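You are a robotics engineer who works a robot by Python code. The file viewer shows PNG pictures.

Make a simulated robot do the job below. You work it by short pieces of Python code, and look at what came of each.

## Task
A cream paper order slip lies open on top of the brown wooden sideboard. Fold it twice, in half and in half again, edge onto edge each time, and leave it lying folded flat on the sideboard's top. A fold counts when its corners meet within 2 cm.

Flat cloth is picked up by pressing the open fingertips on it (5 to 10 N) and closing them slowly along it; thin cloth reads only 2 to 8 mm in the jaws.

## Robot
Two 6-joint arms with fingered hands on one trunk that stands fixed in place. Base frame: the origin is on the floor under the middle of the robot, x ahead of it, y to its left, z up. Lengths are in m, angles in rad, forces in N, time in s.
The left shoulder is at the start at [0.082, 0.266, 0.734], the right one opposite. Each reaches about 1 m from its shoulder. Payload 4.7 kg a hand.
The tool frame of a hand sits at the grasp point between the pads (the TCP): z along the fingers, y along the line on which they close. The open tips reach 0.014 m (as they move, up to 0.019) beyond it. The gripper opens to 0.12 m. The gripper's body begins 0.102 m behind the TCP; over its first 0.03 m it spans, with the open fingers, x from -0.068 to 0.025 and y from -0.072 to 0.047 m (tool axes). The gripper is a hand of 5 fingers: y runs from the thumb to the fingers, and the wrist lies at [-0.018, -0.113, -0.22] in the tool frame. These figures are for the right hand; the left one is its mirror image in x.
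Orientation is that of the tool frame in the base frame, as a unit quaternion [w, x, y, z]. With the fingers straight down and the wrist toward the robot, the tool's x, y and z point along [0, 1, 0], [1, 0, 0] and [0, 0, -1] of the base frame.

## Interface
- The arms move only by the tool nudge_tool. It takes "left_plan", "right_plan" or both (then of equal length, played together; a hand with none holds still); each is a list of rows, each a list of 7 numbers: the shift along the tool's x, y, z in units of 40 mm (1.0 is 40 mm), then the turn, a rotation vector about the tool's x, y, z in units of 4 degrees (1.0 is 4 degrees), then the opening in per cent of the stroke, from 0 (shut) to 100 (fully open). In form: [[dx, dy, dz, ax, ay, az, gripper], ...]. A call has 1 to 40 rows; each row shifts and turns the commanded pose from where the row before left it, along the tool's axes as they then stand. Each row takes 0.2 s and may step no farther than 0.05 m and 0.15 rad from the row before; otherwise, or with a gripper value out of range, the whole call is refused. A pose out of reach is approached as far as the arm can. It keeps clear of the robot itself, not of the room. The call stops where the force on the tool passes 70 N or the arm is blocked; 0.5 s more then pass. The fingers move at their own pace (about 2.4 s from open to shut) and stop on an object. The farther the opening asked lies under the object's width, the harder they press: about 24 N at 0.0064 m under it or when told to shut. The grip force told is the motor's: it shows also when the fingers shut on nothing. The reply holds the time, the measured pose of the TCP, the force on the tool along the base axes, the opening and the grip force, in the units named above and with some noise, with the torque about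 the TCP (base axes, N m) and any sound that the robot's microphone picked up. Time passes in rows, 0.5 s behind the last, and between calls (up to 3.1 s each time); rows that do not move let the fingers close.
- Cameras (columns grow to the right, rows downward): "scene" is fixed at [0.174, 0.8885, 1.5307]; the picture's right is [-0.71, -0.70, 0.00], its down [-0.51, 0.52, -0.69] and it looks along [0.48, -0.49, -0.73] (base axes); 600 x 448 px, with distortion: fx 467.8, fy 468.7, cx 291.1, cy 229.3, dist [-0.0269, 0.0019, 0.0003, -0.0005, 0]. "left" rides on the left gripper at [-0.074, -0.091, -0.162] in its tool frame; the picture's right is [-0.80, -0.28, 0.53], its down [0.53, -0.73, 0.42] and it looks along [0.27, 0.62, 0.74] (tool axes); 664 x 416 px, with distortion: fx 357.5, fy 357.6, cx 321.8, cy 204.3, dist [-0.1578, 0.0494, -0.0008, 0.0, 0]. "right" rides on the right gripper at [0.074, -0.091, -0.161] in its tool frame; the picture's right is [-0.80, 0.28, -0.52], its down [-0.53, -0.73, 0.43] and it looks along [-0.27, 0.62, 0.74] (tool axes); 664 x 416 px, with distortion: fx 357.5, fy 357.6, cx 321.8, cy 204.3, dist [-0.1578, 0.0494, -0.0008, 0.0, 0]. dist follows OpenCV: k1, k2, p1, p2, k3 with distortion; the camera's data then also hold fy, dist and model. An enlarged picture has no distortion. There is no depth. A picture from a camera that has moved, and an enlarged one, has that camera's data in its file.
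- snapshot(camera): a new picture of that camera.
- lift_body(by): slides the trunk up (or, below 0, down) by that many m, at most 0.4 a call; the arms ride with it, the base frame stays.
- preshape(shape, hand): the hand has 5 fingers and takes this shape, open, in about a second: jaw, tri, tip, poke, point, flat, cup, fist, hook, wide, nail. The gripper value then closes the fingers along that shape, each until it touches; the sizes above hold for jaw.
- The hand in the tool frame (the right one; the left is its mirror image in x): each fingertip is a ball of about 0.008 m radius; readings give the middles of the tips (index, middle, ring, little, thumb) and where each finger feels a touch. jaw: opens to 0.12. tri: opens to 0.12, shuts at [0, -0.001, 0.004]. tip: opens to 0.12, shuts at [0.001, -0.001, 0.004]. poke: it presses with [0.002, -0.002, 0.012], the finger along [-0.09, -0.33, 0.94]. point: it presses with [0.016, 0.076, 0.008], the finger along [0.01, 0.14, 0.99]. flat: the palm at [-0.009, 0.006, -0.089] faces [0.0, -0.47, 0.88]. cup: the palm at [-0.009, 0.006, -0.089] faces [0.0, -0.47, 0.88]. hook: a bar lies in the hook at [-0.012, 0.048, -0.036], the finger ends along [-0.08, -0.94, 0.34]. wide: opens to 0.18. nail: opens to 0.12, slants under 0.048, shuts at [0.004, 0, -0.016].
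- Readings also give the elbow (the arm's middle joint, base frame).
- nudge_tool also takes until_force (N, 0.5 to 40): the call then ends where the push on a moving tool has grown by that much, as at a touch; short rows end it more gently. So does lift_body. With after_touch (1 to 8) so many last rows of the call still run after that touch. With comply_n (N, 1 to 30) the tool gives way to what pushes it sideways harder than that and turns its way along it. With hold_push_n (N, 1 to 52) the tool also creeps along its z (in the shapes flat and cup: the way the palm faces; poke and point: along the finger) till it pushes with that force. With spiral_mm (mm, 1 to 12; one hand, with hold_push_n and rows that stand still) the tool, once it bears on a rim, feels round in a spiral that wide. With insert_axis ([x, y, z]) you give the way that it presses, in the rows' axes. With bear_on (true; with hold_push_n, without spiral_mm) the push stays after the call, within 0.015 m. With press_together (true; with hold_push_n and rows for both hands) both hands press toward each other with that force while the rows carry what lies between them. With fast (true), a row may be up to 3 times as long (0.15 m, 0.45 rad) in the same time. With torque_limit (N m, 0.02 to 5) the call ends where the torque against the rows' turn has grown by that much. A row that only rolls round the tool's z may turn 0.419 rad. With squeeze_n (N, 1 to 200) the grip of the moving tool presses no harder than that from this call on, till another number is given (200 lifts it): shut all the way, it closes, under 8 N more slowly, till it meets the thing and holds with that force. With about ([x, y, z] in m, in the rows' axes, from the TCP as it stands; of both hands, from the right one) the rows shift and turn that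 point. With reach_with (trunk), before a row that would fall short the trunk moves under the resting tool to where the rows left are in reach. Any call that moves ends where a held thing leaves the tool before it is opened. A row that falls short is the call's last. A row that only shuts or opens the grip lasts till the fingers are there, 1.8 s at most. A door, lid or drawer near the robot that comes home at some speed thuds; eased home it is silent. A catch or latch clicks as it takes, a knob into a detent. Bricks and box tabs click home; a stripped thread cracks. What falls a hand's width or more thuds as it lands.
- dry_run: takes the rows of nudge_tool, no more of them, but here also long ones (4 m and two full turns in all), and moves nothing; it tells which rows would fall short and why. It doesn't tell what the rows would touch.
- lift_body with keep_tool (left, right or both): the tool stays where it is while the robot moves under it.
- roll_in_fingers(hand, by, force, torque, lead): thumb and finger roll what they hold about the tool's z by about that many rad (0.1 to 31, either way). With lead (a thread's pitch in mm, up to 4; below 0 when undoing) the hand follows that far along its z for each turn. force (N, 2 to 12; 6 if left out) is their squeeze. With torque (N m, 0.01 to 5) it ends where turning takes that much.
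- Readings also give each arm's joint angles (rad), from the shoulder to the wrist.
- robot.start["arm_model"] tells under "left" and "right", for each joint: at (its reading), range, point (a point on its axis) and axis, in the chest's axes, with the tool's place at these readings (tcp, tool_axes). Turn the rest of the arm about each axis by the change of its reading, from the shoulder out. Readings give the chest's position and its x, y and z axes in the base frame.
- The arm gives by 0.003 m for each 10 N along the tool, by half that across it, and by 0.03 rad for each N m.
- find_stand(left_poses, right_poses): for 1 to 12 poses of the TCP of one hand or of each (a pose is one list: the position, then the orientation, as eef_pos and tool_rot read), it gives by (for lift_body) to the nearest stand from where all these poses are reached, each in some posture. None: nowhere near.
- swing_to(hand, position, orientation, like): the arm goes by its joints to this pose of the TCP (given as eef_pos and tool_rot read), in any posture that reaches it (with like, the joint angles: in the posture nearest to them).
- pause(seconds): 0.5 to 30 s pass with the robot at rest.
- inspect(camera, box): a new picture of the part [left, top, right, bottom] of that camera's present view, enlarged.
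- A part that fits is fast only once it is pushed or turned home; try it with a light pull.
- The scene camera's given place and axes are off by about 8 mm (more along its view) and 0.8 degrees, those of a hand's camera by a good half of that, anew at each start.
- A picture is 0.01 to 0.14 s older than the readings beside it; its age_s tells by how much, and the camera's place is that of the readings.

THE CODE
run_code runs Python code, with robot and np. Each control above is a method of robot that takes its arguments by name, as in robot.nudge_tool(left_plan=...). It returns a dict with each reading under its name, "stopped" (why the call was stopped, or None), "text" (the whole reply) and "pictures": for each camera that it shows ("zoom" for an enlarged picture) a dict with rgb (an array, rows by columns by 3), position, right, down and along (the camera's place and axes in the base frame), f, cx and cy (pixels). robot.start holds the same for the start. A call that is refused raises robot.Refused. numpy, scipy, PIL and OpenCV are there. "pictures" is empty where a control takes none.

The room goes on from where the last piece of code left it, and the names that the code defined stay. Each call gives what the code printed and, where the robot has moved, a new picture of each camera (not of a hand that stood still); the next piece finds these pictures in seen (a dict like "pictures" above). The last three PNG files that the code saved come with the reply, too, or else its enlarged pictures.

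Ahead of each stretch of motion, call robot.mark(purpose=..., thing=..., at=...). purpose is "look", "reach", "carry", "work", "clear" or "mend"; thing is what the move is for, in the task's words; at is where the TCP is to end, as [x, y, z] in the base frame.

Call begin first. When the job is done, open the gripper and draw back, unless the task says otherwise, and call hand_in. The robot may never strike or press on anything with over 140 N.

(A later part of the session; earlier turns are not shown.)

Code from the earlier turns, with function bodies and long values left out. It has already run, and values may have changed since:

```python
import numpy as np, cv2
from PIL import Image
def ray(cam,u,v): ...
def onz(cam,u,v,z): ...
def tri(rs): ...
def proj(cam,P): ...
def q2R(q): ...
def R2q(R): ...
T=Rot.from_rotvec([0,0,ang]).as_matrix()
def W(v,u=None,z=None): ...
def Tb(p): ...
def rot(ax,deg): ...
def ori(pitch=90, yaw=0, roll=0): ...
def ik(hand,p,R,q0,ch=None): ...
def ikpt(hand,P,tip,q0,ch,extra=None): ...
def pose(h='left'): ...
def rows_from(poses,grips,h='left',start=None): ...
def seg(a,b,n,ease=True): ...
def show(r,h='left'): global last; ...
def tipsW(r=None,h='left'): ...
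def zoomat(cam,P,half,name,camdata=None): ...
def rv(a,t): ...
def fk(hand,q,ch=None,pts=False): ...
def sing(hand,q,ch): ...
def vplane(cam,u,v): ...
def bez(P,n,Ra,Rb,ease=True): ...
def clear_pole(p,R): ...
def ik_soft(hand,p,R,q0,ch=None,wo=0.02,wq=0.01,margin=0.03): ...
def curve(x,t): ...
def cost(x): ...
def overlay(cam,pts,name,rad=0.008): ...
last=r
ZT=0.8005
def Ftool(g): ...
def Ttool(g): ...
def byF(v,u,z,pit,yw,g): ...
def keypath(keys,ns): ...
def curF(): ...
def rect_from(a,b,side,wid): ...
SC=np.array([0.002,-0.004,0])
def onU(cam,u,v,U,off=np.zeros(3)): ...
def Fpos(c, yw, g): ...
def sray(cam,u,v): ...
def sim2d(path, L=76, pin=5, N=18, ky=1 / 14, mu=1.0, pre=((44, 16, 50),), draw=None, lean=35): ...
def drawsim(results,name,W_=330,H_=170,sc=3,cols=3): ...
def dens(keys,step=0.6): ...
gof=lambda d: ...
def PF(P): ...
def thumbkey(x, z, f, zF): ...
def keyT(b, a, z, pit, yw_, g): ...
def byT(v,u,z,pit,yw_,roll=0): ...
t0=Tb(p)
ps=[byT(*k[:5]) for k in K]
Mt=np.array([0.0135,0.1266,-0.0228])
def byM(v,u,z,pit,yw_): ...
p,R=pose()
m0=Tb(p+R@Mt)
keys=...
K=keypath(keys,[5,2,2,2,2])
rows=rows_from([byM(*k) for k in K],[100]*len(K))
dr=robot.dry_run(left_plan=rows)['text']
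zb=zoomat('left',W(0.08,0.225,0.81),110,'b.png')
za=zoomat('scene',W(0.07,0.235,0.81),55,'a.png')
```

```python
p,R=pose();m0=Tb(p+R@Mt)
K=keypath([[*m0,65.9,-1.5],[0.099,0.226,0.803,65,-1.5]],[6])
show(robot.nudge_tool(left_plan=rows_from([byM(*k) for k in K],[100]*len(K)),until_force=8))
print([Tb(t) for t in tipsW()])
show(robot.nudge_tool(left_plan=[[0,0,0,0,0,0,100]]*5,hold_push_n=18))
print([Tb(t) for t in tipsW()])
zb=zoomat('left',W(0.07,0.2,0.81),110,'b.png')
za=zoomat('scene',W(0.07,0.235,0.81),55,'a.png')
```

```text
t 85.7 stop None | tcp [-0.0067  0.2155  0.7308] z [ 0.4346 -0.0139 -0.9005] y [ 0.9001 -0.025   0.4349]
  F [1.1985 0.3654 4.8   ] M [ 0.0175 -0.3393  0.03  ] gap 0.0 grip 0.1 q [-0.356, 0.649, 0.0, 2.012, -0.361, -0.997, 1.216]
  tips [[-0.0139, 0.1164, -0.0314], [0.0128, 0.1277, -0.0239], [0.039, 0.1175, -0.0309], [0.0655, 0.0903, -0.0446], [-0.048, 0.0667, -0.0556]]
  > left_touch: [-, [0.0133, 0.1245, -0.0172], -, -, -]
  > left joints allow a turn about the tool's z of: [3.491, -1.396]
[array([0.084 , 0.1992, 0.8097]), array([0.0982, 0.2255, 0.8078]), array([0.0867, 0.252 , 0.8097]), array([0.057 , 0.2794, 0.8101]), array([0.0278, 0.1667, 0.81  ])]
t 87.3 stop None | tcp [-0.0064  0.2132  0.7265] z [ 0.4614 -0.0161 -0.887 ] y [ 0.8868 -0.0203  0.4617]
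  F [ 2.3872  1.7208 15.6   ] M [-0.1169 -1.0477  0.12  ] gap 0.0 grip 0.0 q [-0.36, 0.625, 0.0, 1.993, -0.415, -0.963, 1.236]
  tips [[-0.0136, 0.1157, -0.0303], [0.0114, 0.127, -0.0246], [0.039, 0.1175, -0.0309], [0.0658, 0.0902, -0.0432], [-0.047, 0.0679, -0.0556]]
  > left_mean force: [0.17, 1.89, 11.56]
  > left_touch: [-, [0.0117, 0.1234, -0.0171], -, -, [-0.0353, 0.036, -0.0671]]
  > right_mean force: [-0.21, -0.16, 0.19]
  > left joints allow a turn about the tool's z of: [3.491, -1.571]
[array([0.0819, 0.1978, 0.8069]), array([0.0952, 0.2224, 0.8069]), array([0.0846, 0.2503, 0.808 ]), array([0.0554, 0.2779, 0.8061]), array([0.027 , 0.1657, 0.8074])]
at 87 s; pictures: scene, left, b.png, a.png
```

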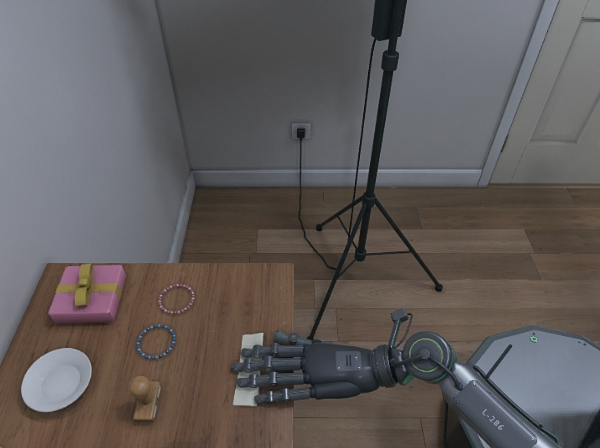

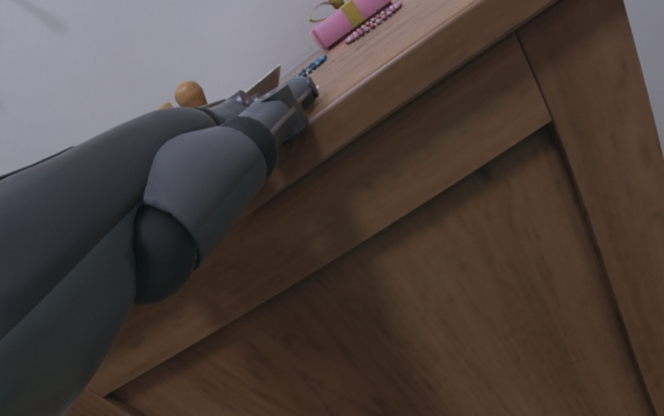

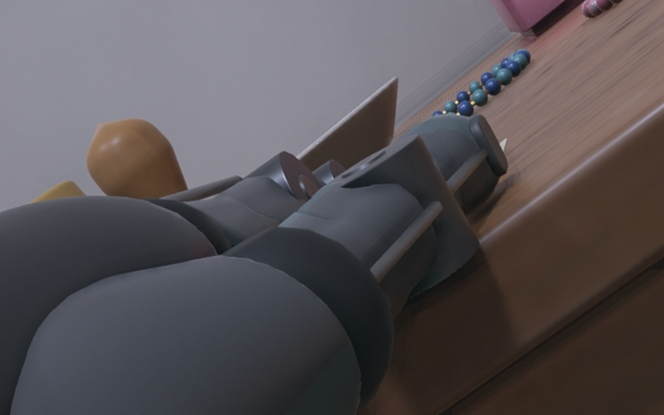

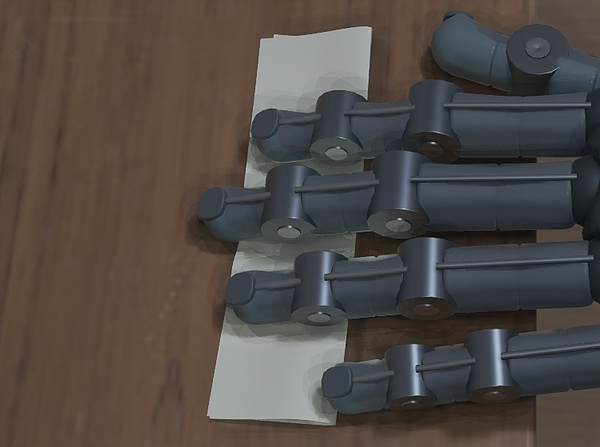

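```python
p,R=pose();m0=Tb(p+R@Mt)
K=keypath([[*m0,62.5,-1.5],[m0[0]-0.001,0.223,0.816,64,-1.5],[0.088,0.223,0.838,66,-1.5],[0.072,0.223,0.858,70,-1.5]],[3,3,3])
show(robot.nudge_tool(left_plan=rows_from([byM(*k) for k in K],[100]*len(K))))
print([Tb(t) for t in tipsW()])
zb=zoomat('left',W(0.07,0.22,0.81),90,'b.png')
za=zoomat('scene',W(0.07,0.235,0.81),55,'a.png')
```

```text
t 90.5 stop None | tcp [-0.0375  0.214   0.7851] z [ 0.3026 -0.0058 -0.9531] y [ 0.9527 -0.0279  0.3027]
  F [-0.4971  0.2072 -0.2   ] M [ 0.0141  0.0001 -0.02  ] gap 0.0 grip 0.0 q [-0.367, 0.817, 0.0, 2.224, -0.094, -1.267, 1.196]
  tips [[-0.0135, 0.1141, -0.0294], [0.0128, 0.1266, -0.0228], [0.0389, 0.1162, -0.0277], [0.0658, 0.0902, -0.0432], [-0.0477, 0.0665, -0.0555]]
  > left joints allow a turn about the tool's z of: [3.142, -0.873]
[array([0.0619, 0.1975, 0.8476]), array([0.0766, 0.2234, 0.8452]), array([0.0659, 0.2498, 0.8468]), array([0.0372, 0.2775, 0.8538]), array([0.0077, 0.1648, 0.858 ])]
at 90 s; pictures: scene, left, b.png, a.png
```

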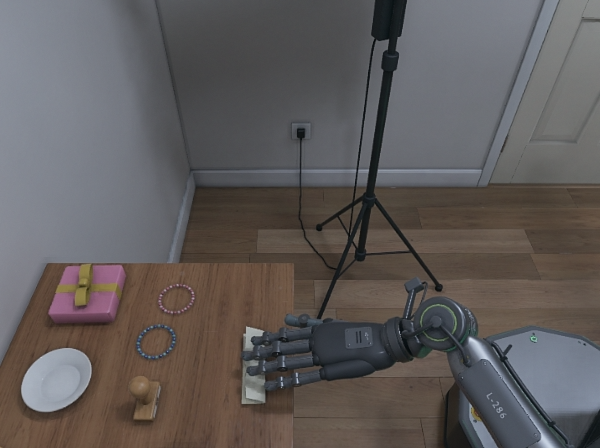

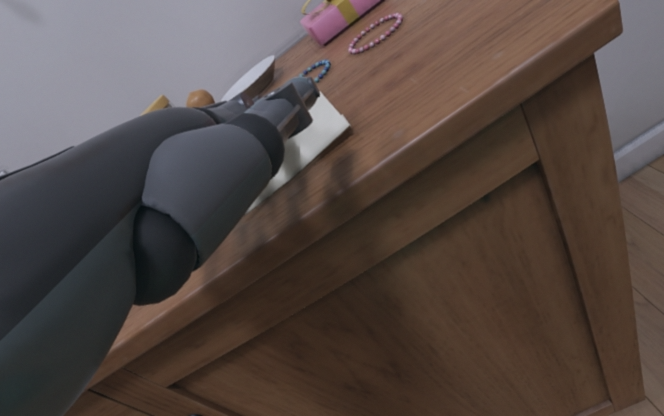

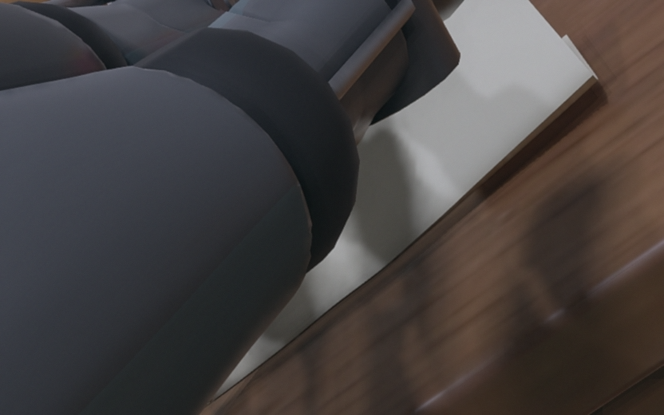

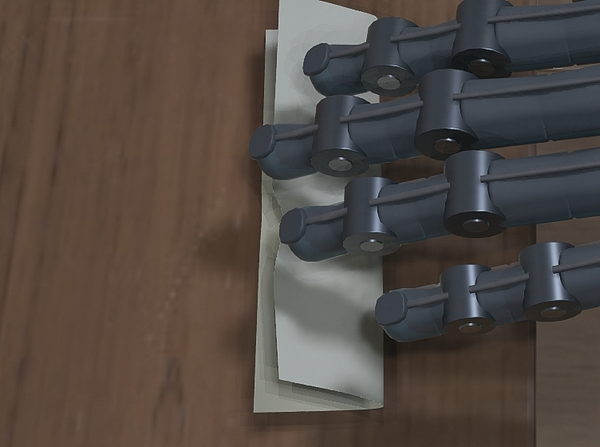

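```python
show(robot.pause(seconds=0.8))
print([Tb(t) for t in tipsW()])
zb=robot.inspect(camera='left',box=[240,70,400,220])['pictures']['zoom'];Image.fromarray(zb['rgb']).save('b.png')
za=robot.inspect(camera='scene',box=[195,320,315,410])['pictures']['zoom'];Image.fromarray(za['rgb']).save('a.png')
```

```text
t 91.3 stop None | tcp [-0.0372  0.214   0.7862] z [ 0.3026 -0.0058 -0.9531] y [ 0.9527 -0.0279  0.3027]
  F [ 0.0014 -0.1414 -0.3   ] M [-0.0067 -0.0354 -0.01  ] gap 0.1143 grip 0.2 q [-0.365, 0.815, 0.0, 2.225, -0.094, -1.271, 1.194]
  tips [[-0.0141, 0.1138, -0.0299], [0.0128, 0.1266, -0.0228], [0.0389, 0.1162, -0.0277], [0.0658, 0.0902, -0.0432], [-0.0477, 0.0665, -0.0555]]
  > left_mean force: [-0.06, -0.34, 0.03]
  > right_mean force: [-0.01, -0.07, -0.37]
[array([0.0618, 0.1969, 0.8491]), array([0.0769, 0.2234, 0.8463]), array([0.0662, 0.2498, 0.8479]), array([0.0375, 0.2775, 0.8549]), array([0.008 , 0.1648, 0.8591])]
at 91 s; pictures: scene, left, b.png, a.png
```

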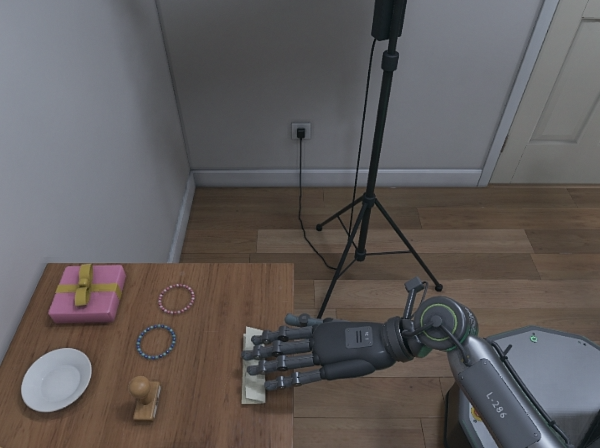

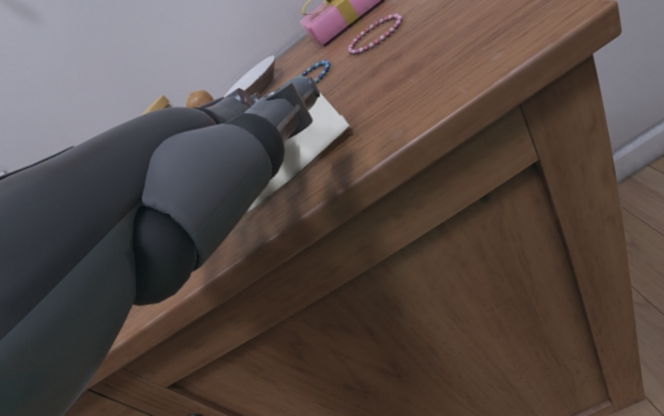

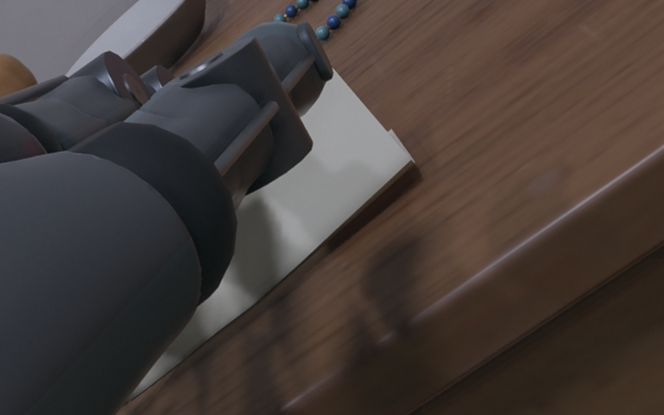

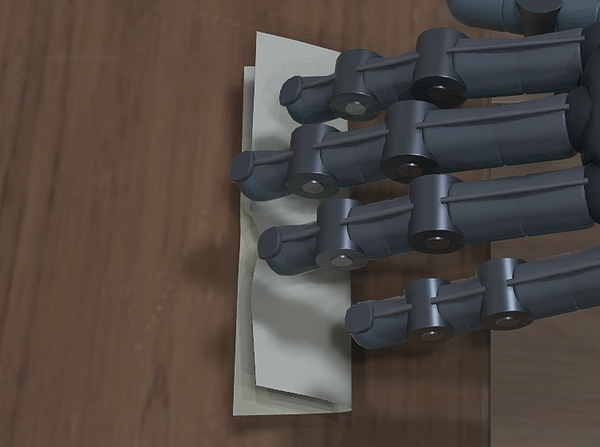

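```python
BL=Tb(onz(za,233,415,ZT))+SC;BR=Tb(onz(za,244,67,ZT))+SC;CL=Tb(onz(za,352,410,0.801))+SC
print(BL,BR,CL,[Tb(onz(za,*p,0.802))+SC for p in [(351,290),(349,130),(340,52)]])
print('top L',onU(za,256,384,BL[1],SC),'top R',onU(za,257,31,BR[1],SC))
print('hand cam crease',[Tb(onz(zb,*p,0.801)) for p in [(415,163),(255,304),(132,398)]],'far right',Tb(onz(zb,393,129,ZT)),'top R',onU(zb,335,70,BR[1]))
```

```text
[0.0843 0.2857 0.8005] [0.0904 0.1584 0.8005] [0.0461 0.2841 0.801 ] [array([0.0481, 0.2437, 0.802 ]), array([0.0514, 0.1843, 0.802 ]), array([0.056, 0.153, 0.802])]
top L [0.0752 0.2857 0.824 ] top R [0.084  0.1584 0.8247]
hand cam crease [array([0.068 , 0.1593, 0.801 ]), array([0.0558, 0.216 , 0.801 ]), array([0.0535, 0.2612, 0.801 ])] far right [0.0978 0.1605 0.8005] top R [0.0276 0.1584 0.8476]
at 91 s; pictures: none, as the robot has not moved
```

```python
It=np.array([-0.0145,0.115,-0.029])
def byI(v,u,z,pit,yw_):
    R=ori(pit,yw_);return (W(v,u,z)-R@It,R)
p,R=pose();i0=Tb(p+R@It)
K=keypath([[*i0,72.4,-1.5],[0.058,0.172,0.846,67,5],[0.0575,0.167,0.820,64,6.5]],[3,4])
ps=[byI(*k) for k in K];print([Tb(ps[-1][0]+ps[-1][1]@np.array(t)) for t in last['left_fingertips']])
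robot.mark(purpose='work',thing='order slip, first crease',at=[float(v) for v in byI(0.0575,0.167,0.808,64,6.5)[0]])
show(robot.nudge_tool(left_plan=rows_from(ps,[100]*len(K))))
za=zoomat('scene',W(0.06,0.215,0.81),60,'c.png')
K=keypath([[0.0575,0.167,0.820,64,6.5],[0.0575,0.167,0.803,64,6.5]],[5])
show(robot.nudge_tool(left_plan=rows_from([byI(*k) for k in K],[100]*len(K),start=ps[-1]),until_force=12))
show(robot.nudge_tool(left_plan=[[0,0,0,0,0,0,100]]*5,hold_push_n=25))
print([Tb(t) for t in tipsW()])
za=zoomat('scene',W(0.06,0.215,0.81),60,'a.png')
```

```text
[array([0.056 , 0.1672, 0.8203]), array([0.0675, 0.1956, 0.8195]), array([0.0531, 0.2202, 0.8194]), array([0.0201, 0.2436, 0.8219]), array([0.0064, 0.1278, 0.8226])]
t 93.2 stop None | tcp [-0.0342  0.1711  0.7436] z [ 0.433   0.0504 -0.9   ] y [0.8945 0.0991 0.4359]
  F [-0.5657 -0.0056 -0.5   ] M [0.   0.   0.01] gap 0.1143 grip 0.1 q [-0.267, 0.452, 0.0, 2.101, -0.496, -1.225, 1.105]
  tips [[-0.0141, 0.1138, -0.0299], [0.0128, 0.1266, -0.0228], [0.0389, 0.1162, -0.0277], [0.0658, 0.0902, -0.0432], [-0.0477, 0.0665, -0.0555]]
  > left joints allow a turn about the tool's z of: [3.316, -1.222]
t 94.8 stop None | tcp [-0.0333  0.1704  0.7297] z [ 0.4444  0.0517 -0.8943] y [0.889  0.0978 0.4474]
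  F [-0.5783  1.2671  6.3   ] M [ 0.026  -0.4877  0.04  ] gap 0.0 grip 0.0 q [-0.272, 0.424, 0.0, 2.056, -0.539, -1.168, 1.126]
  tips [[-0.0131, 0.1156, -0.0312], [0.0133, 0.1278, -0.0253], [0.0386, 0.1173, -0.0306], [0.0658, 0.0902, -0.0432], [-0.0478, 0.0676, -0.0553]]
  > left joints allow a turn about the tool's z of: [3.316, -1.222]
t 96.4 stop None | tcp [-0.0326  0.1702  0.7252] z [ 0.4794  0.0509 -0.8761] y [0.8704 0.0999 0.4821]
  F [ 3.73    1.8048 20.5   ] M [ 0.0274 -1.3433  0.25  ] gap 0.0 grip 0.0 q [-0.276, 0.398, 0.0, 2.026, -0.604, -1.117, 1.155]
  tips [[-0.0131, 0.1156, -0.0312], [0.0134, 0.1284, -0.0229], [0.0386, 0.1173, -0.0306], [0.065, 0.0896, -0.0449], [-0.0472, 0.0688, -0.0557]]
  > left_mean force: [0.37, 2.62, 15.92]
  > left_touch: [[-0.0135, 0.1122, -0.0232], [0.013, 0.1239, -0.0184], [0.0391, 0.1136, -0.0227], [0.065, 0.0872, -0.0381], [-0.0475, 0.0632, -0.0495]]
  > right_mean force: [-0.07, -0.07, -0.13]
  > left joints allow a turn about the tool's z of: [3.316, -1.222]
[array([0.0545, 0.1671, 0.8083]), array([0.0667, 0.1952, 0.8071]), array([0.0505, 0.2187, 0.8084]), array([0.0166, 0.2414, 0.8075]), array([0.0059, 0.1273, 0.8073])]
at 96 s; pictures: scene, left, c.png, a.png
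```

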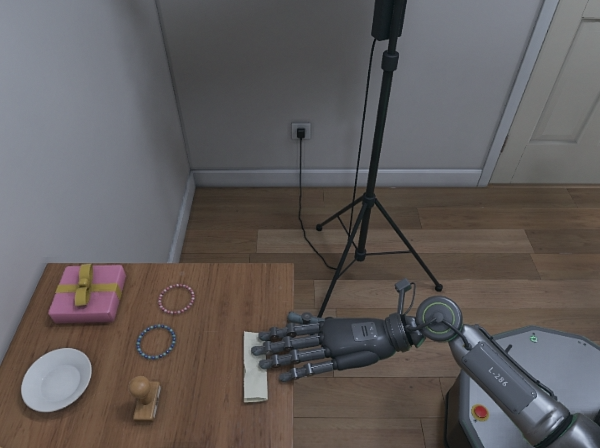

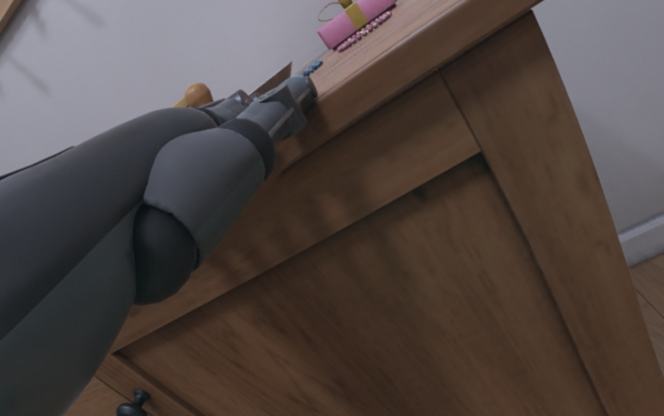

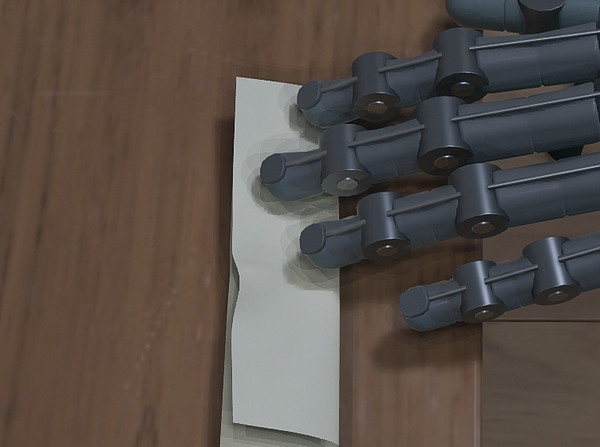

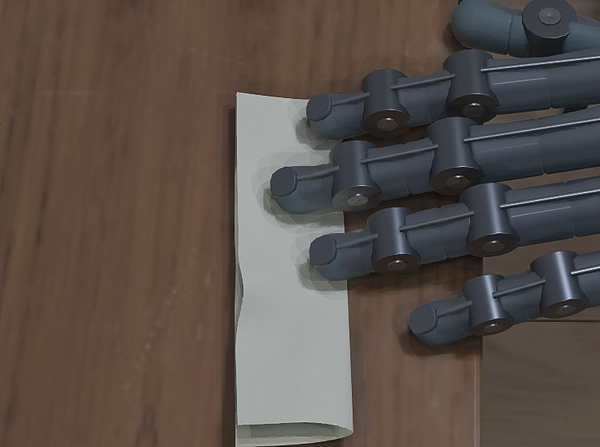

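```python
Rc=ori(64,6.5)
def relrows(ds,R,g): return [[float(x) for x in R.T@(T@np.array(d))/0.04]+[0,0,0,g] for d in ds]
P=keypath([[0,0,0],[0,0,0.022],[-0.001,0.012,0.044],[-0.005,0.062,0.048]],[3,2,4]);ds=np.diff(np.vstack([[0,0,0],P]),axis=0)
show(robot.nudge_tool(left_plan=relrows(ds,Rc,100)))
print([Tb(t) for t in tipsW()])
show(robot.pause(seconds=0.5))
zb=robot.inspect(camera='left',box=[270,50,430,200])['pictures']['zoom'];Image.fromarray(zb['rgb']).save('b.png')
za=robot.inspect(camera='scene',box=[195,320,315,410])['pictures']['zoom'];Image.fromarray(za['rgb']).save('a.png')
```

```text
t 98.8 stop None | tcp [-0.0395  0.2342  0.7596] z [ 0.433   0.0504 -0.9   ] y [0.8945 0.0991 0.4359]
  F [-0.2772 -0.5685  0.2   ] M [-0.0286  0.028  -0.04  ] gap 0.1144 grip 0.1 q [-0.393, 0.625, 0.0, 2.159, -0.415, -1.218, 1.248]
  tips [[-0.014, 0.1132, -0.0294], [0.0119, 0.1264, -0.0221], [0.0395, 0.1155, -0.0291], [0.0652, 0.0906, -0.0431], [-0.0502, 0.0672, -0.0564]]
  > left joints allow a turn about the tool's z of: [3.491, -1.047]
[array([0.0506, 0.2301, 0.8354]), array([0.0627, 0.2575, 0.8346]), array([0.0468, 0.2835, 0.8362]), array([0.0156, 0.3058, 0.838 ]), array([0.0018, 0.1882, 0.8395])]
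t 99.3 stop None | tcp [-0.0396  0.2343  0.7595] z [ 0.4322  0.0521 -0.9003] y [0.8948 0.0987 0.4354]
  F [ 0.0756 -0.4943 -0.7   ] M [-0.0283 -0.0003  0.02  ] gap 0.1144 grip 0.1 q [-0.393, 0.623, 0.0, 2.159, -0.415, -1.22, 1.246]
  tips [[-0.014, 0.1132, -0.0294], [0.0119, 0.1264, -0.0221], [0.0395, 0.1155, -0.0291], [0.0652, 0.0906, -0.0431], [-0.0494, 0.067, -0.056]]
  > left_mean force: [0.2, 0.0, -0.05]
  > right_mean force: [-0.18, -0.08, 0.04]
at 99 s; pictures: scene, left, b.png, a.png
```

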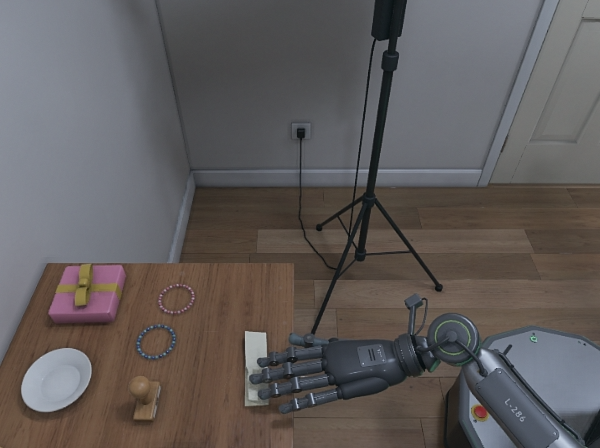

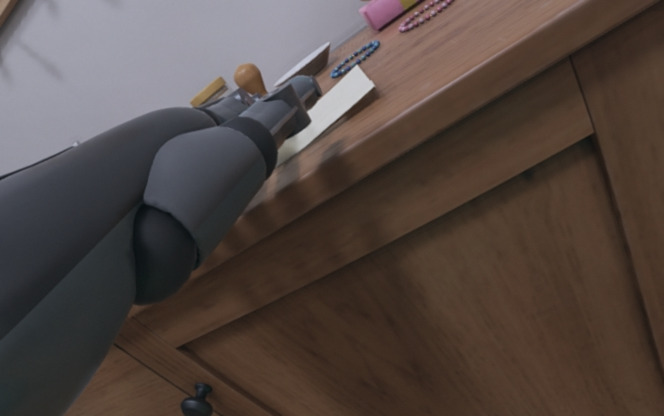

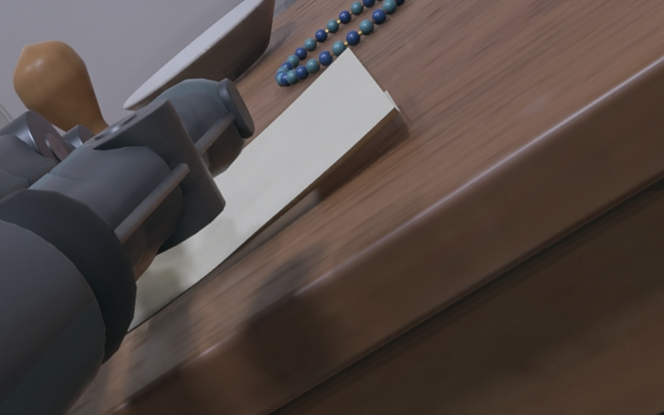

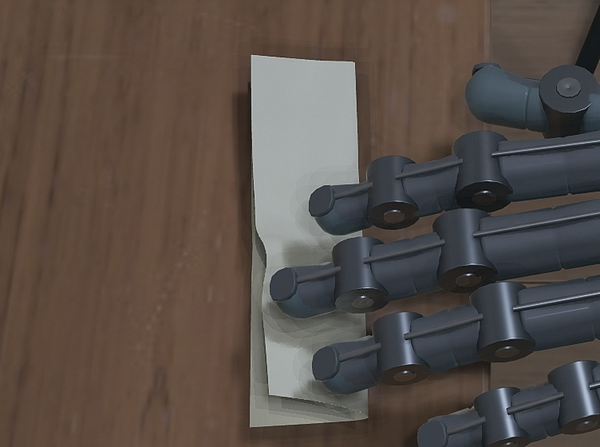

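```python
for nm,a,b in [('top R',(347,47),(251,55)),('crease R',(398,108),(355,62))]:
    P,e=tri([ray(zb,*a),sray(za,*b)]);print(nm,Tb(P),e)
print('base R',onU(zb,386,91,0.160),Tb(onz(zb,386,91,ZT)))
BL=Tb(onz(za,249,427,ZT))+SC;print('base L',BL,'top L',onU(za,268,395,BL[1],SC),'crease',[Tb(onz(za,*p,0.802))+SC for p in [(368,419),(364,330),(361,240),(358,160)]])
```

```text
top R [0.0857 0.1666 0.8219] [np.float64(0.0001782200047487249), np.float64(0.00017822000474883017)]
crease R [0.05   0.1614 0.809 ] [np.float64(9.162140930821739e-05), np.float64(9.162140930824827e-05)]
base R [0.0292 0.16   0.8185] [0.1115 0.1665 0.8005]
base L [0.0789 0.2896 0.8005] top L [0.0712 0.2896 0.8249] crease [array([0.0407, 0.2874, 0.802 ]), array([0.0432, 0.2576, 0.802 ]), array([0.0455, 0.2258, 0.802 ]), array([0.0478, 0.1959, 0.802 ])]
at 99 s; pictures: none, as the robot has not moved
```

```python
ds=[[-0.0005,-0.001,-0.008],[-0.0005,-0.001,-0.007]]
show(robot.nudge_tool(left_plan=relrows(ds+[[0,0,-0.0035]]*5,Rc,100),until_force=12))
show(robot.nudge_tool(left_plan=[[0,0,0,0,0,0,100]]*7,hold_push_n=28))
print([Tb(t) for t in tipsW()])
za=zoomat('scene',W(0.06,0.225,0.81),60,'a.png')
```

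```text
t 101.5 stop None | tcp [-0.0391  0.2325  0.73  ] z [ 0.4445  0.0522 -0.8943] y [0.8887 0.0996 0.4475]
  F [-0.217   0.4929  2.5   ] M [ 0.0813 -0.3598 -0.01  ] gap 0.0 grip 0.0 q [-0.391, 0.555, 0.0, 2.08, -0.485, -1.131, 1.251]
  tips [[-0.0136, 0.116, -0.0312], [0.0125, 0.1283, -0.0251], [0.0384, 0.1169, -0.0296], [0.0652, 0.0906, -0.0431], [-0.0494, 0.067, -0.056]]
  > left joints allow a turn about the tool's z of: [3.491, -1.222]
t 103.5 stop None | tcp [-0.0389  0.2304  0.7237] z [ 0.494  0.05  -0.868] y [0.8622 0.1003 0.4965]
  F [ 3.1405  4.2032 28.7   ] M [-0.0525 -1.8391  0.25  ] gap 0.0 grip 0.1 q [-0.394, 0.511, 0.0, 2.039, -0.586, -1.061, 1.292]
  tips [[-0.0146, 0.1165, -0.03], [0.0132, 0.1272, -0.0248], [0.0392, 0.1175, -0.0301], [0.0659, 0.0905, -0.0435], [-0.0471, 0.0673, -0.0554]]
  > left_mean force: [-0.22, 3.28, 18.75]
  > left_touch: [[-0.0148, 0.112, -0.0241], -, [0.0392, 0.113, -0.0227], [0.0659, 0.0867, -0.0376], [-0.0534, 0.0687, -0.0482]]
  > right_mean force: [0.31, -0.03, 0.07]
  > left joints allow a turn about the tool's z of: [3.491, -1.396]
[array([0.0484, 0.2261, 0.8077]), array([0.057 , 0.2551, 0.8083]), array([0.0431, 0.2797, 0.8079]), array([0.0103, 0.3028, 0.806 ]), array([-0.003 ,  0.1876,  0.8055])]
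at 104 s; pictures: scene, left, a.png
```

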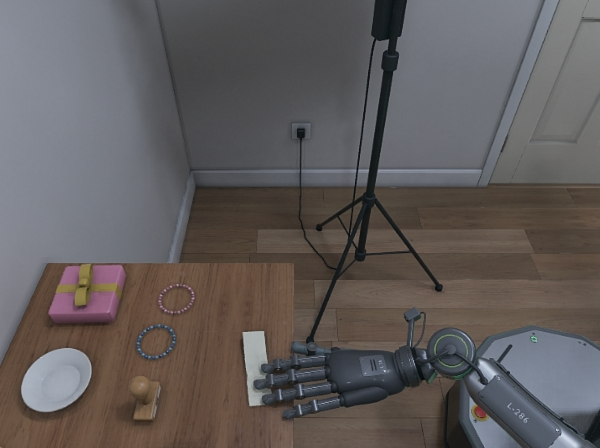

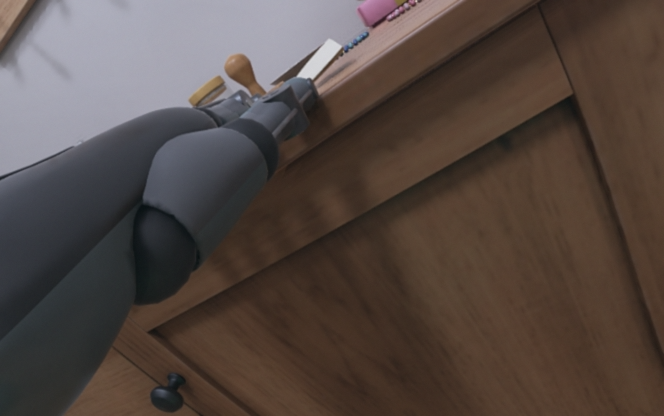

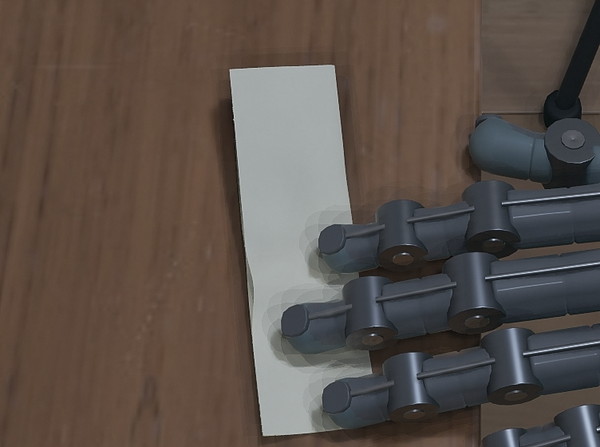

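```python
p,R=pose();Rc=ori(64,6.5);pcm=p+[0,0,-0.004]   # commanded pose under load, about
t0=Tb(pcm)
keys=[[*t0,64,6.5],[t0[0],t0[1],t0[2]+0.03,64,6.5],[-0.025,0.235,0.82,74,0],[0.0,0.245,0.89,88,-22]]
K=keypath(keys,[3,3,5]);ps=[byT(*k) for k in K]
rows=rows_from(ps,[100]*len(K),start=(pcm,Rc));dr=robot.dry_run(left_plan=rows)['text'];print(dr[:60]);assert dr.startswith('every')
robot.mark(purpose='reach',thing='order slip, to turn it for the second fold',at=[float(v) for v in ps[-1][0]])
show(robot.nudge_tool(left_plan=rows))
zb=zoomat('left',W(0.065,0.225,0.81),110,'b.png')
za=robot.inspect(camera='scene',box=[195,320,315,410])['pictures']['zoom'];Image.fromarray(za['rgb']).save('a.png')
show(robot.preshape(shape='jaw',hand='left'))
```

```text
every row is in reach
left fingertips at the last pose, as n
t 107.2 stop None | tcp [-0.0003  0.2461  0.8761] z [ 0.0283 -0.0084 -0.9996] y [ 0.9267 -0.3745  0.0294]
  F [-0.0014  0.1414  0.    ] M [-0.007  -0.0071  0.01  ] gap 0.0 grip 0.1 q [-0.611, 1.698, 0.0, 2.107, 0.557, -0.674, 1.422]
  tips [[-0.0142, 0.1143, -0.0288], [0.0123, 0.1255, -0.0245], [0.0386, 0.1165, -0.0279], [0.065, 0.0895, -0.0433], [-0.048, 0.0666, -0.0565]]
  > left joints allow a turn about the tool's z of: [0.349, -1.047]
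t 108.1 stop None | tcp [-0.0009  0.2462  0.8761] z [ 0.0283 -0.0084 -0.9996] y [ 0.9257 -0.3771  0.0294]
  F [-0.3626  0.9157  0.    ] M [-0.0139 -0.0284 -0.01  ] gap 0.1142 grip 0.1 q [-0.614, 1.7, 0.0, 2.108, 0.555, -0.672, 1.426]
  tips [[-0.0065, 0.0696, 0.0029], [0.013, 0.0736, 0.0047], [0.0327, 0.0757, -0.0017], [0.0534, 0.0674, -0.0232], [-0.0082, -0.0619, 0.0053]]
at 108 s; pictures: scene, right, left, b.png, a.png
```

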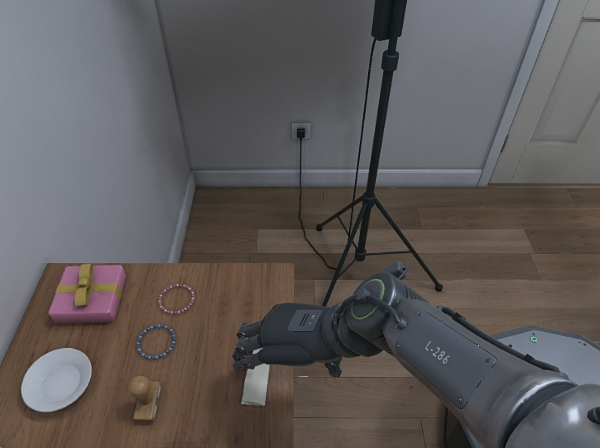

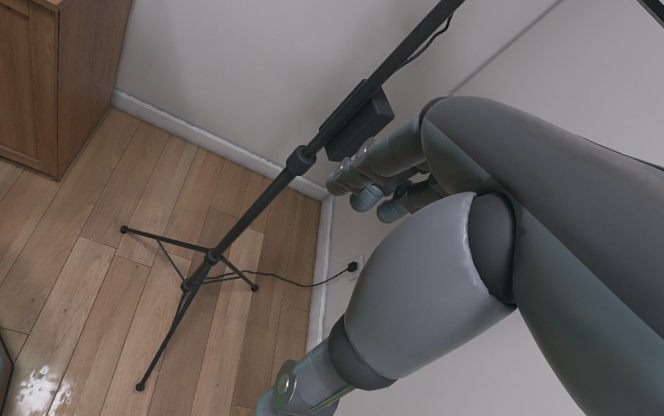

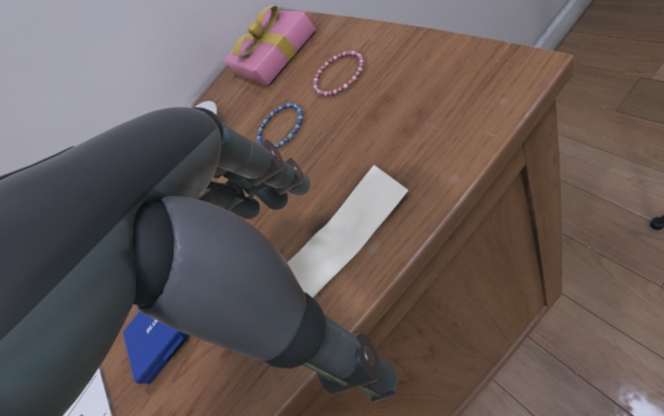

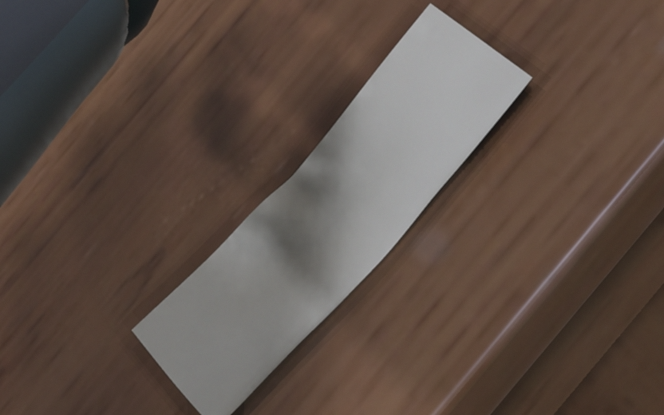

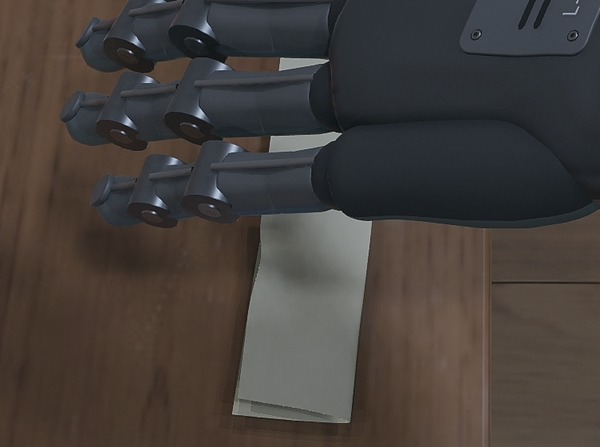

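```python
BL=Tb(onz(za,232,414,ZT))+SC;print('base L',BL,'top L',onU(za,238,399,BL[1],SC),'crease L',Tb(onz(za,351,422,0.802))+SC,Tb(onz(za,371,225,0.802))+SC)
for nm,a,b in [('top L',(132,329),(238,399)),('top R',(430,3),(280,57))]:
    P,e=tri([ray(zb,*a),sray(za,*b)]);print(nm,Tb(P),e)
print('crease',[Tb(onz(zb,*p,0.803)) for p in [(532,77),(435,197),(385,258),(235,410)]])
z1=robot.inspect(camera='scene',box=[230,375,280,412])['pictures']['zoom'];Image.fromarray(z1['rgb']).save('a.png')
```

```text
base L [0.0846 0.2854 0.8005] top L [0.0818 0.2854 0.812 ] crease L [0.0461 0.2884 0.802 ] [0.0423 0.2203 0.802 ]
top L [0.0814 0.2886 0.8207] [np.float64(0.0006807533599336794), np.float64(0.0006807533599336501)]
top R [0.076  0.1651 0.8197] [np.float64(0.000690886117655515), np.float64(0.0006908861176555574)]
crease [array([0.0462, 0.1635, 0.803 ]), array([0.045 , 0.2051, 0.803 ]), array([0.0446, 0.2263, 0.803 ]), array([0.0498, 0.2845, 0.803 ])]
at 108 s; pictures: a.png
```

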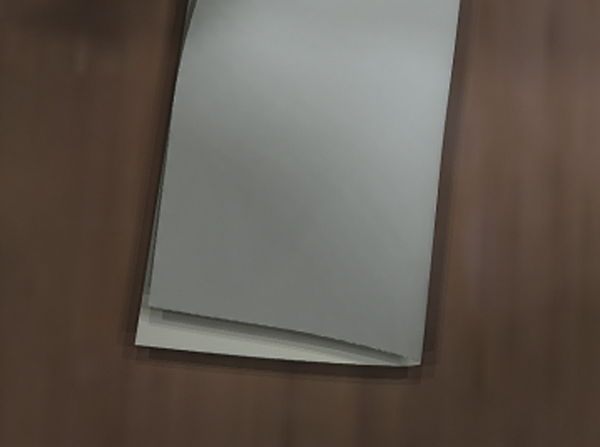

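```python
p,R=pose();t0=Tb(p)
g=60;y3=-86.2;R3=ori(90,y3)@rot([0,1,0],2.5)
tcp3=Tb(W(0.050,0.269,0.8035)-R3@(Ttool(g)+[0,0,0.0105]));print(tcp3,Tb(W(tcp3)+R3@np.array([-0.007,0.044,0.005])))
keys=[[*t0,88.3,-22,0],[0.03,0.232,0.868,89,-55,1],[tcp3[0],tcp3[1],0.848,90,y3,2.5],[tcp3[0],tcp3[1],0.836,90,y3,2.5]]
K=keypath(keys,[5,6,2]);ps=[byT(*k) for k in K]
gs=list(np.linspace(94,g,8))+[g]*5
rows=rows_from(ps,gs);dr=robot.dry_run(left_plan=rows)['text'];print(dr[:200],np.linalg.norm(np.array(rows)[:,3:6],axis=1).max());assert dr.startswith('every')
robot.mark(purpose='reach',thing='order slip, to turn it for the second fold',at=[float(v) for v in W(tcp3)])
show(robot.nudge_tool(left_plan=rows,squeeze_n=1))
print([Tb(t) for t in tipsW()])
zb=zoomat('left',W(0.06,0.225,0.805),150,'b.png')
```

```text
[0.0524 0.2234 0.8175] [0.0486 0.179  0.8122]
every row is in reach
left fingertips at the last pose, as now bent (base frame): [[0.52, 0.604, 0.835], [0.536, 0.617, 0.834], [0.551, 0.63, 0.841], [0.557, 0.65, 0.864], [0.421, 0.691, 0.833]] 1.7411579680027878
t 111.2 stop None | tcp [0.0524 0.2231 0.8386] z [ 0.0436 -0.0033 -0.999 ] y [ 0.0675 -0.9977  0.0062]
  F [ 0.357 -0.35   1.1  ] M [ 0.    0.   -0.01] gap 0.0721 grip 0.1 q [-0.124, 1.302, 0.0, 1.52, 1.829, -0.995, -1.016]
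  tips [[-0.0069, 0.0445, 0.0054], [0.013, 0.0436, 0.0055], [0.033, 0.0463, 0.0], [0.0516, 0.0484, -0.0136], [0.0, -0.0455, 0.0043]]
  > left joints allow a turn about the tool's z of: [1.222, -2.269]
[array([0.0487, 0.1782, 0.8332]), array([0.0685, 0.1805, 0.8339]), array([0.0884, 0.1792, 0.8403]), array([0.1065, 0.1784, 0.8547]), array([0.0495, 0.2685, 0.834 ])]
at 111 s; pictures: scene, left, b.png
```

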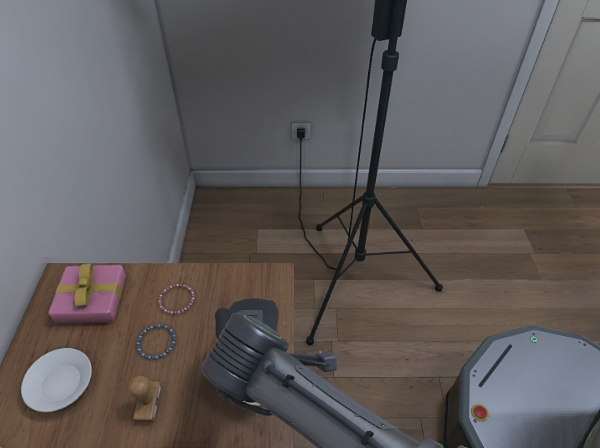

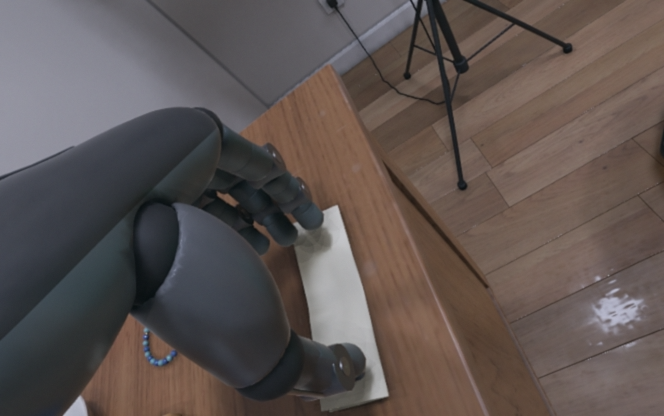

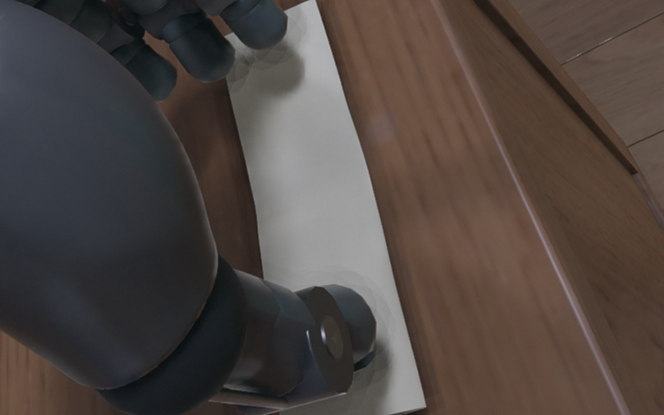

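```python
print('crease',[Tb(onz(zb,*p,0.803)) for p in [(316,0),(345,105),(369,180),(426,407)]])
p,R=pose()
ps=seg((p,R),(W(tcp3[0]-0.0005,tcp3[1],0.811),R3),8,False)
robot.mark(purpose='work',thing='order slip, first crease',at=[float(v) for v in W(tcp3)])
show(robot.nudge_tool(left_plan=rows_from(ps,[g]*8),until_force=4))
show(robot.nudge_tool(left_plan=[[0,0,0,0,0,0,g]]*5,hold_push_n=12))
print([Tb(t) for t in tipsW()])
zb=zoomat('left',W(0.06,0.225,0.805),170,'b.png')
```

```text
crease [array([0.0449, 0.1563, 0.803 ]), array([0.0465, 0.1994, 0.803 ]), array([0.0465, 0.2258, 0.803 ]), array([0.0505, 0.2864, 0.803 ])]
t 113.5 stop stopped in row 8 (left hand): the force on the tool changed by as much as was asked; the commanded pose now lies on the row's line, as far along as the tool got | tcp [0.0511 0.2247 0.816 ] z [ 0.0426  0.0056 -0.9991] y [ 0.0695 -0.9976 -0.0027]
  F [ 0.217  -0.4929  0.3   ] M [-0.0071  0.007  -0.02  ] gap 0.072 grip 0.0 q [-0.11, 1.248, 0.0, 1.494, 1.777, -1.012, -1.03]
  tips [[-0.0069, 0.0445, 0.0054], [0.0131, 0.0442, 0.0032], [0.033, 0.0463, 0.0], [0.0516, 0.0484, -0.0136], [0.0, -0.0455, 0.0043]]
  > left joints allow a turn about the tool's z of: [1.222, -2.269]
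  > stopped in row 8 (left hand): the force on the tool changed by as much as was asked; the commanded pose now lies on the row's line, as far along as the tool got
t 114.7 stop None | tcp [0.0527 0.2236 0.814 ] z [ 0.0442 -0.0014 -0.999 ] y [ 0.0675 -0.9977  0.0044]
  F [ 1.1817  2.0624 12.3   ] M [-0.4884  0.0447  0.02  ] gap 0.0715 grip 0.0 q [-0.105, 1.241, 0.0, 1.485, 1.78, -1.014, -1.04]
  tips [[-0.0069, 0.0445, 0.0054], [0.0131, 0.0442, 0.0032], [0.033, 0.0463, 0.0], [0.0516, 0.0484, -0.0136], [0.0, -0.0455, 0.0043]]
  > left_mean force: [-0.67, 0.42, 9.08]
  > left_touch: [[-0.0105, 0.047, 0.0143], -, -, -, [-0.0053, -0.0518, 0.0141]]
  > right_mean force: [0.08, -0.13, -0.05]
  > left joints allow a turn about the tool's z of: [1.222, -2.443]
[array([0.049 , 0.1787, 0.8085]), array([0.0688, 0.1803, 0.8116]), array([0.0887, 0.1796, 0.8157]), array([0.1068, 0.1788, 0.8301]), array([0.0498, 0.2689, 0.8095])]
at 115 s; pictures: scene, left, b.png
```

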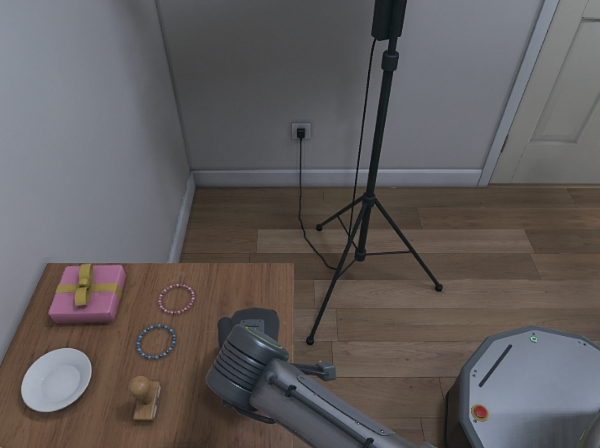

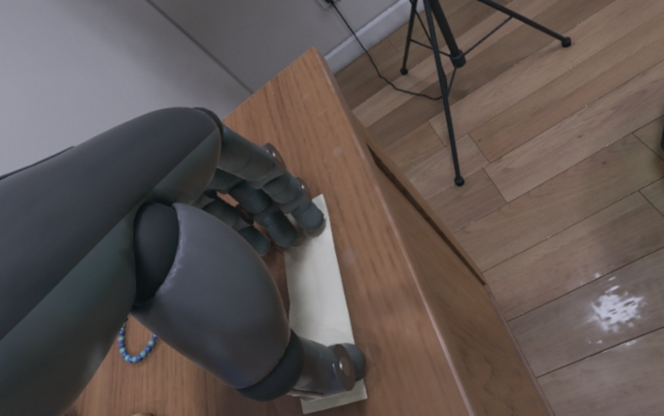

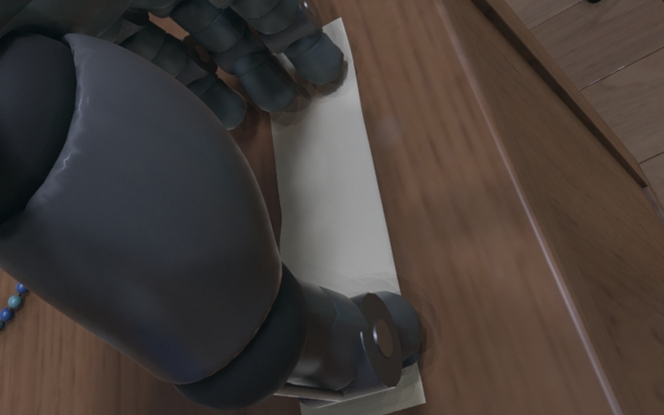

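```python
p,R=pose();Ic=np.array([-0.0105,0.047,0.0143]);Iw=p+R@Ic+[0,0,-0.001]
def about(Pw,Pt,R): return (Pw-R@Pt,R)
st=about(Iw,Ic,R3)
ps=[about(Iw,Ic,ori(pt,yy)@rot([0,1,0],rl)) for pt,yy,rl in [(91.6,-86.5,2),(91.8,-89,1.5),(91,-90.4,1),(89.3,-90.4,0.5),(89.3,-90.4,0.5)]]
show(robot.nudge_tool(left_plan=rows_from(ps,[g]*5,start=st),hold_push_n=8))
p,R=pose();t0=Tb(p);Rc=ps[-1][1]
K=keypath([[*t0,89.3,-90.4,0.5],[0.060,0.225,t0[2],89.3,-45,0.5],[0.058,0.226,t0[2],89.3,1.3,0.5]],[8,8]);ps=[byT(*k) for k in K]
rows=rows_from(ps,[g]*len(K),start=(p,Rc));dr=robot.dry_run(left_plan=rows)['text'];print(dr[:60]);assert dr.startswith('every')
ok=last.get('left_touch') and last['left_touch'][4] is not None
if ok:
    robot.mark(purpose='carry',thing='order slip, folded once',at=[float(v) for v in ps[-1][0]])
    show(robot.nudge_tool(left_plan=rows,hold_push_n=6))
zb=zoomat('left',W(0.06,0.23,0.805),170,'b.png')
za=zoomat('scene',W(0.05,0.235,0.81),60,'a.png')
```

```text
t 116.2 stop None | tcp [0.0567 0.2232 0.8147] z [ 0.0111 -0.0046 -0.9999] y [-0.0023 -1.      0.0045]
  F [0.2814 0.1442 7.    ] M [0.0776 0.022  0.01  ] gap 0.0719 grip 0.1 q [-0.044, 1.216, 0.0, 1.408, 1.805, -1.126, -1.127]
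  tips [[-0.0085, 0.0458, 0.0052], [0.014, 0.0451, 0.0038], [0.033, 0.0463, 0.0], [0.0516, 0.0484, -0.0136], [-0.0004, -0.0451, 0.0029]]
  > left_touch: [-, -, -, -, [-0.0045, -0.0499, 0.013]]
  > left joints allow a turn about the tool's z of: [1.047, -2.443]
every row is in reach
left fingertips at the last pose, as n
t 120.0 stop None | tcp [0.0566 0.2278 0.8147] z [ 0.0141  0.0127 -0.9998] y [0.9996 0.0238 0.0144]
  F [0.266  1.6998 5.7   ] M [ 0.0041  0.3041 -0.08  ] gap 0.0694 grip 0.6 q [-0.141, 1.122, 0.0, 1.934, 0.504, -1.309, 1.152]
  tips [[-0.007, 0.0443, 0.0055], [0.013, 0.0406, 0.0052], [0.0333, 0.0362, -0.0005], [0.051, 0.0398, -0.0133], [0.0016, -0.0463, 0.0034]]
  > left_touch: [-, -, -, -, [-0.0012, -0.0511, 0.0135]]
  > left joints allow a turn about the tool's z of: [2.618, -0.873]
at 120 s; pictures: scene, left, b.png, a.png
```

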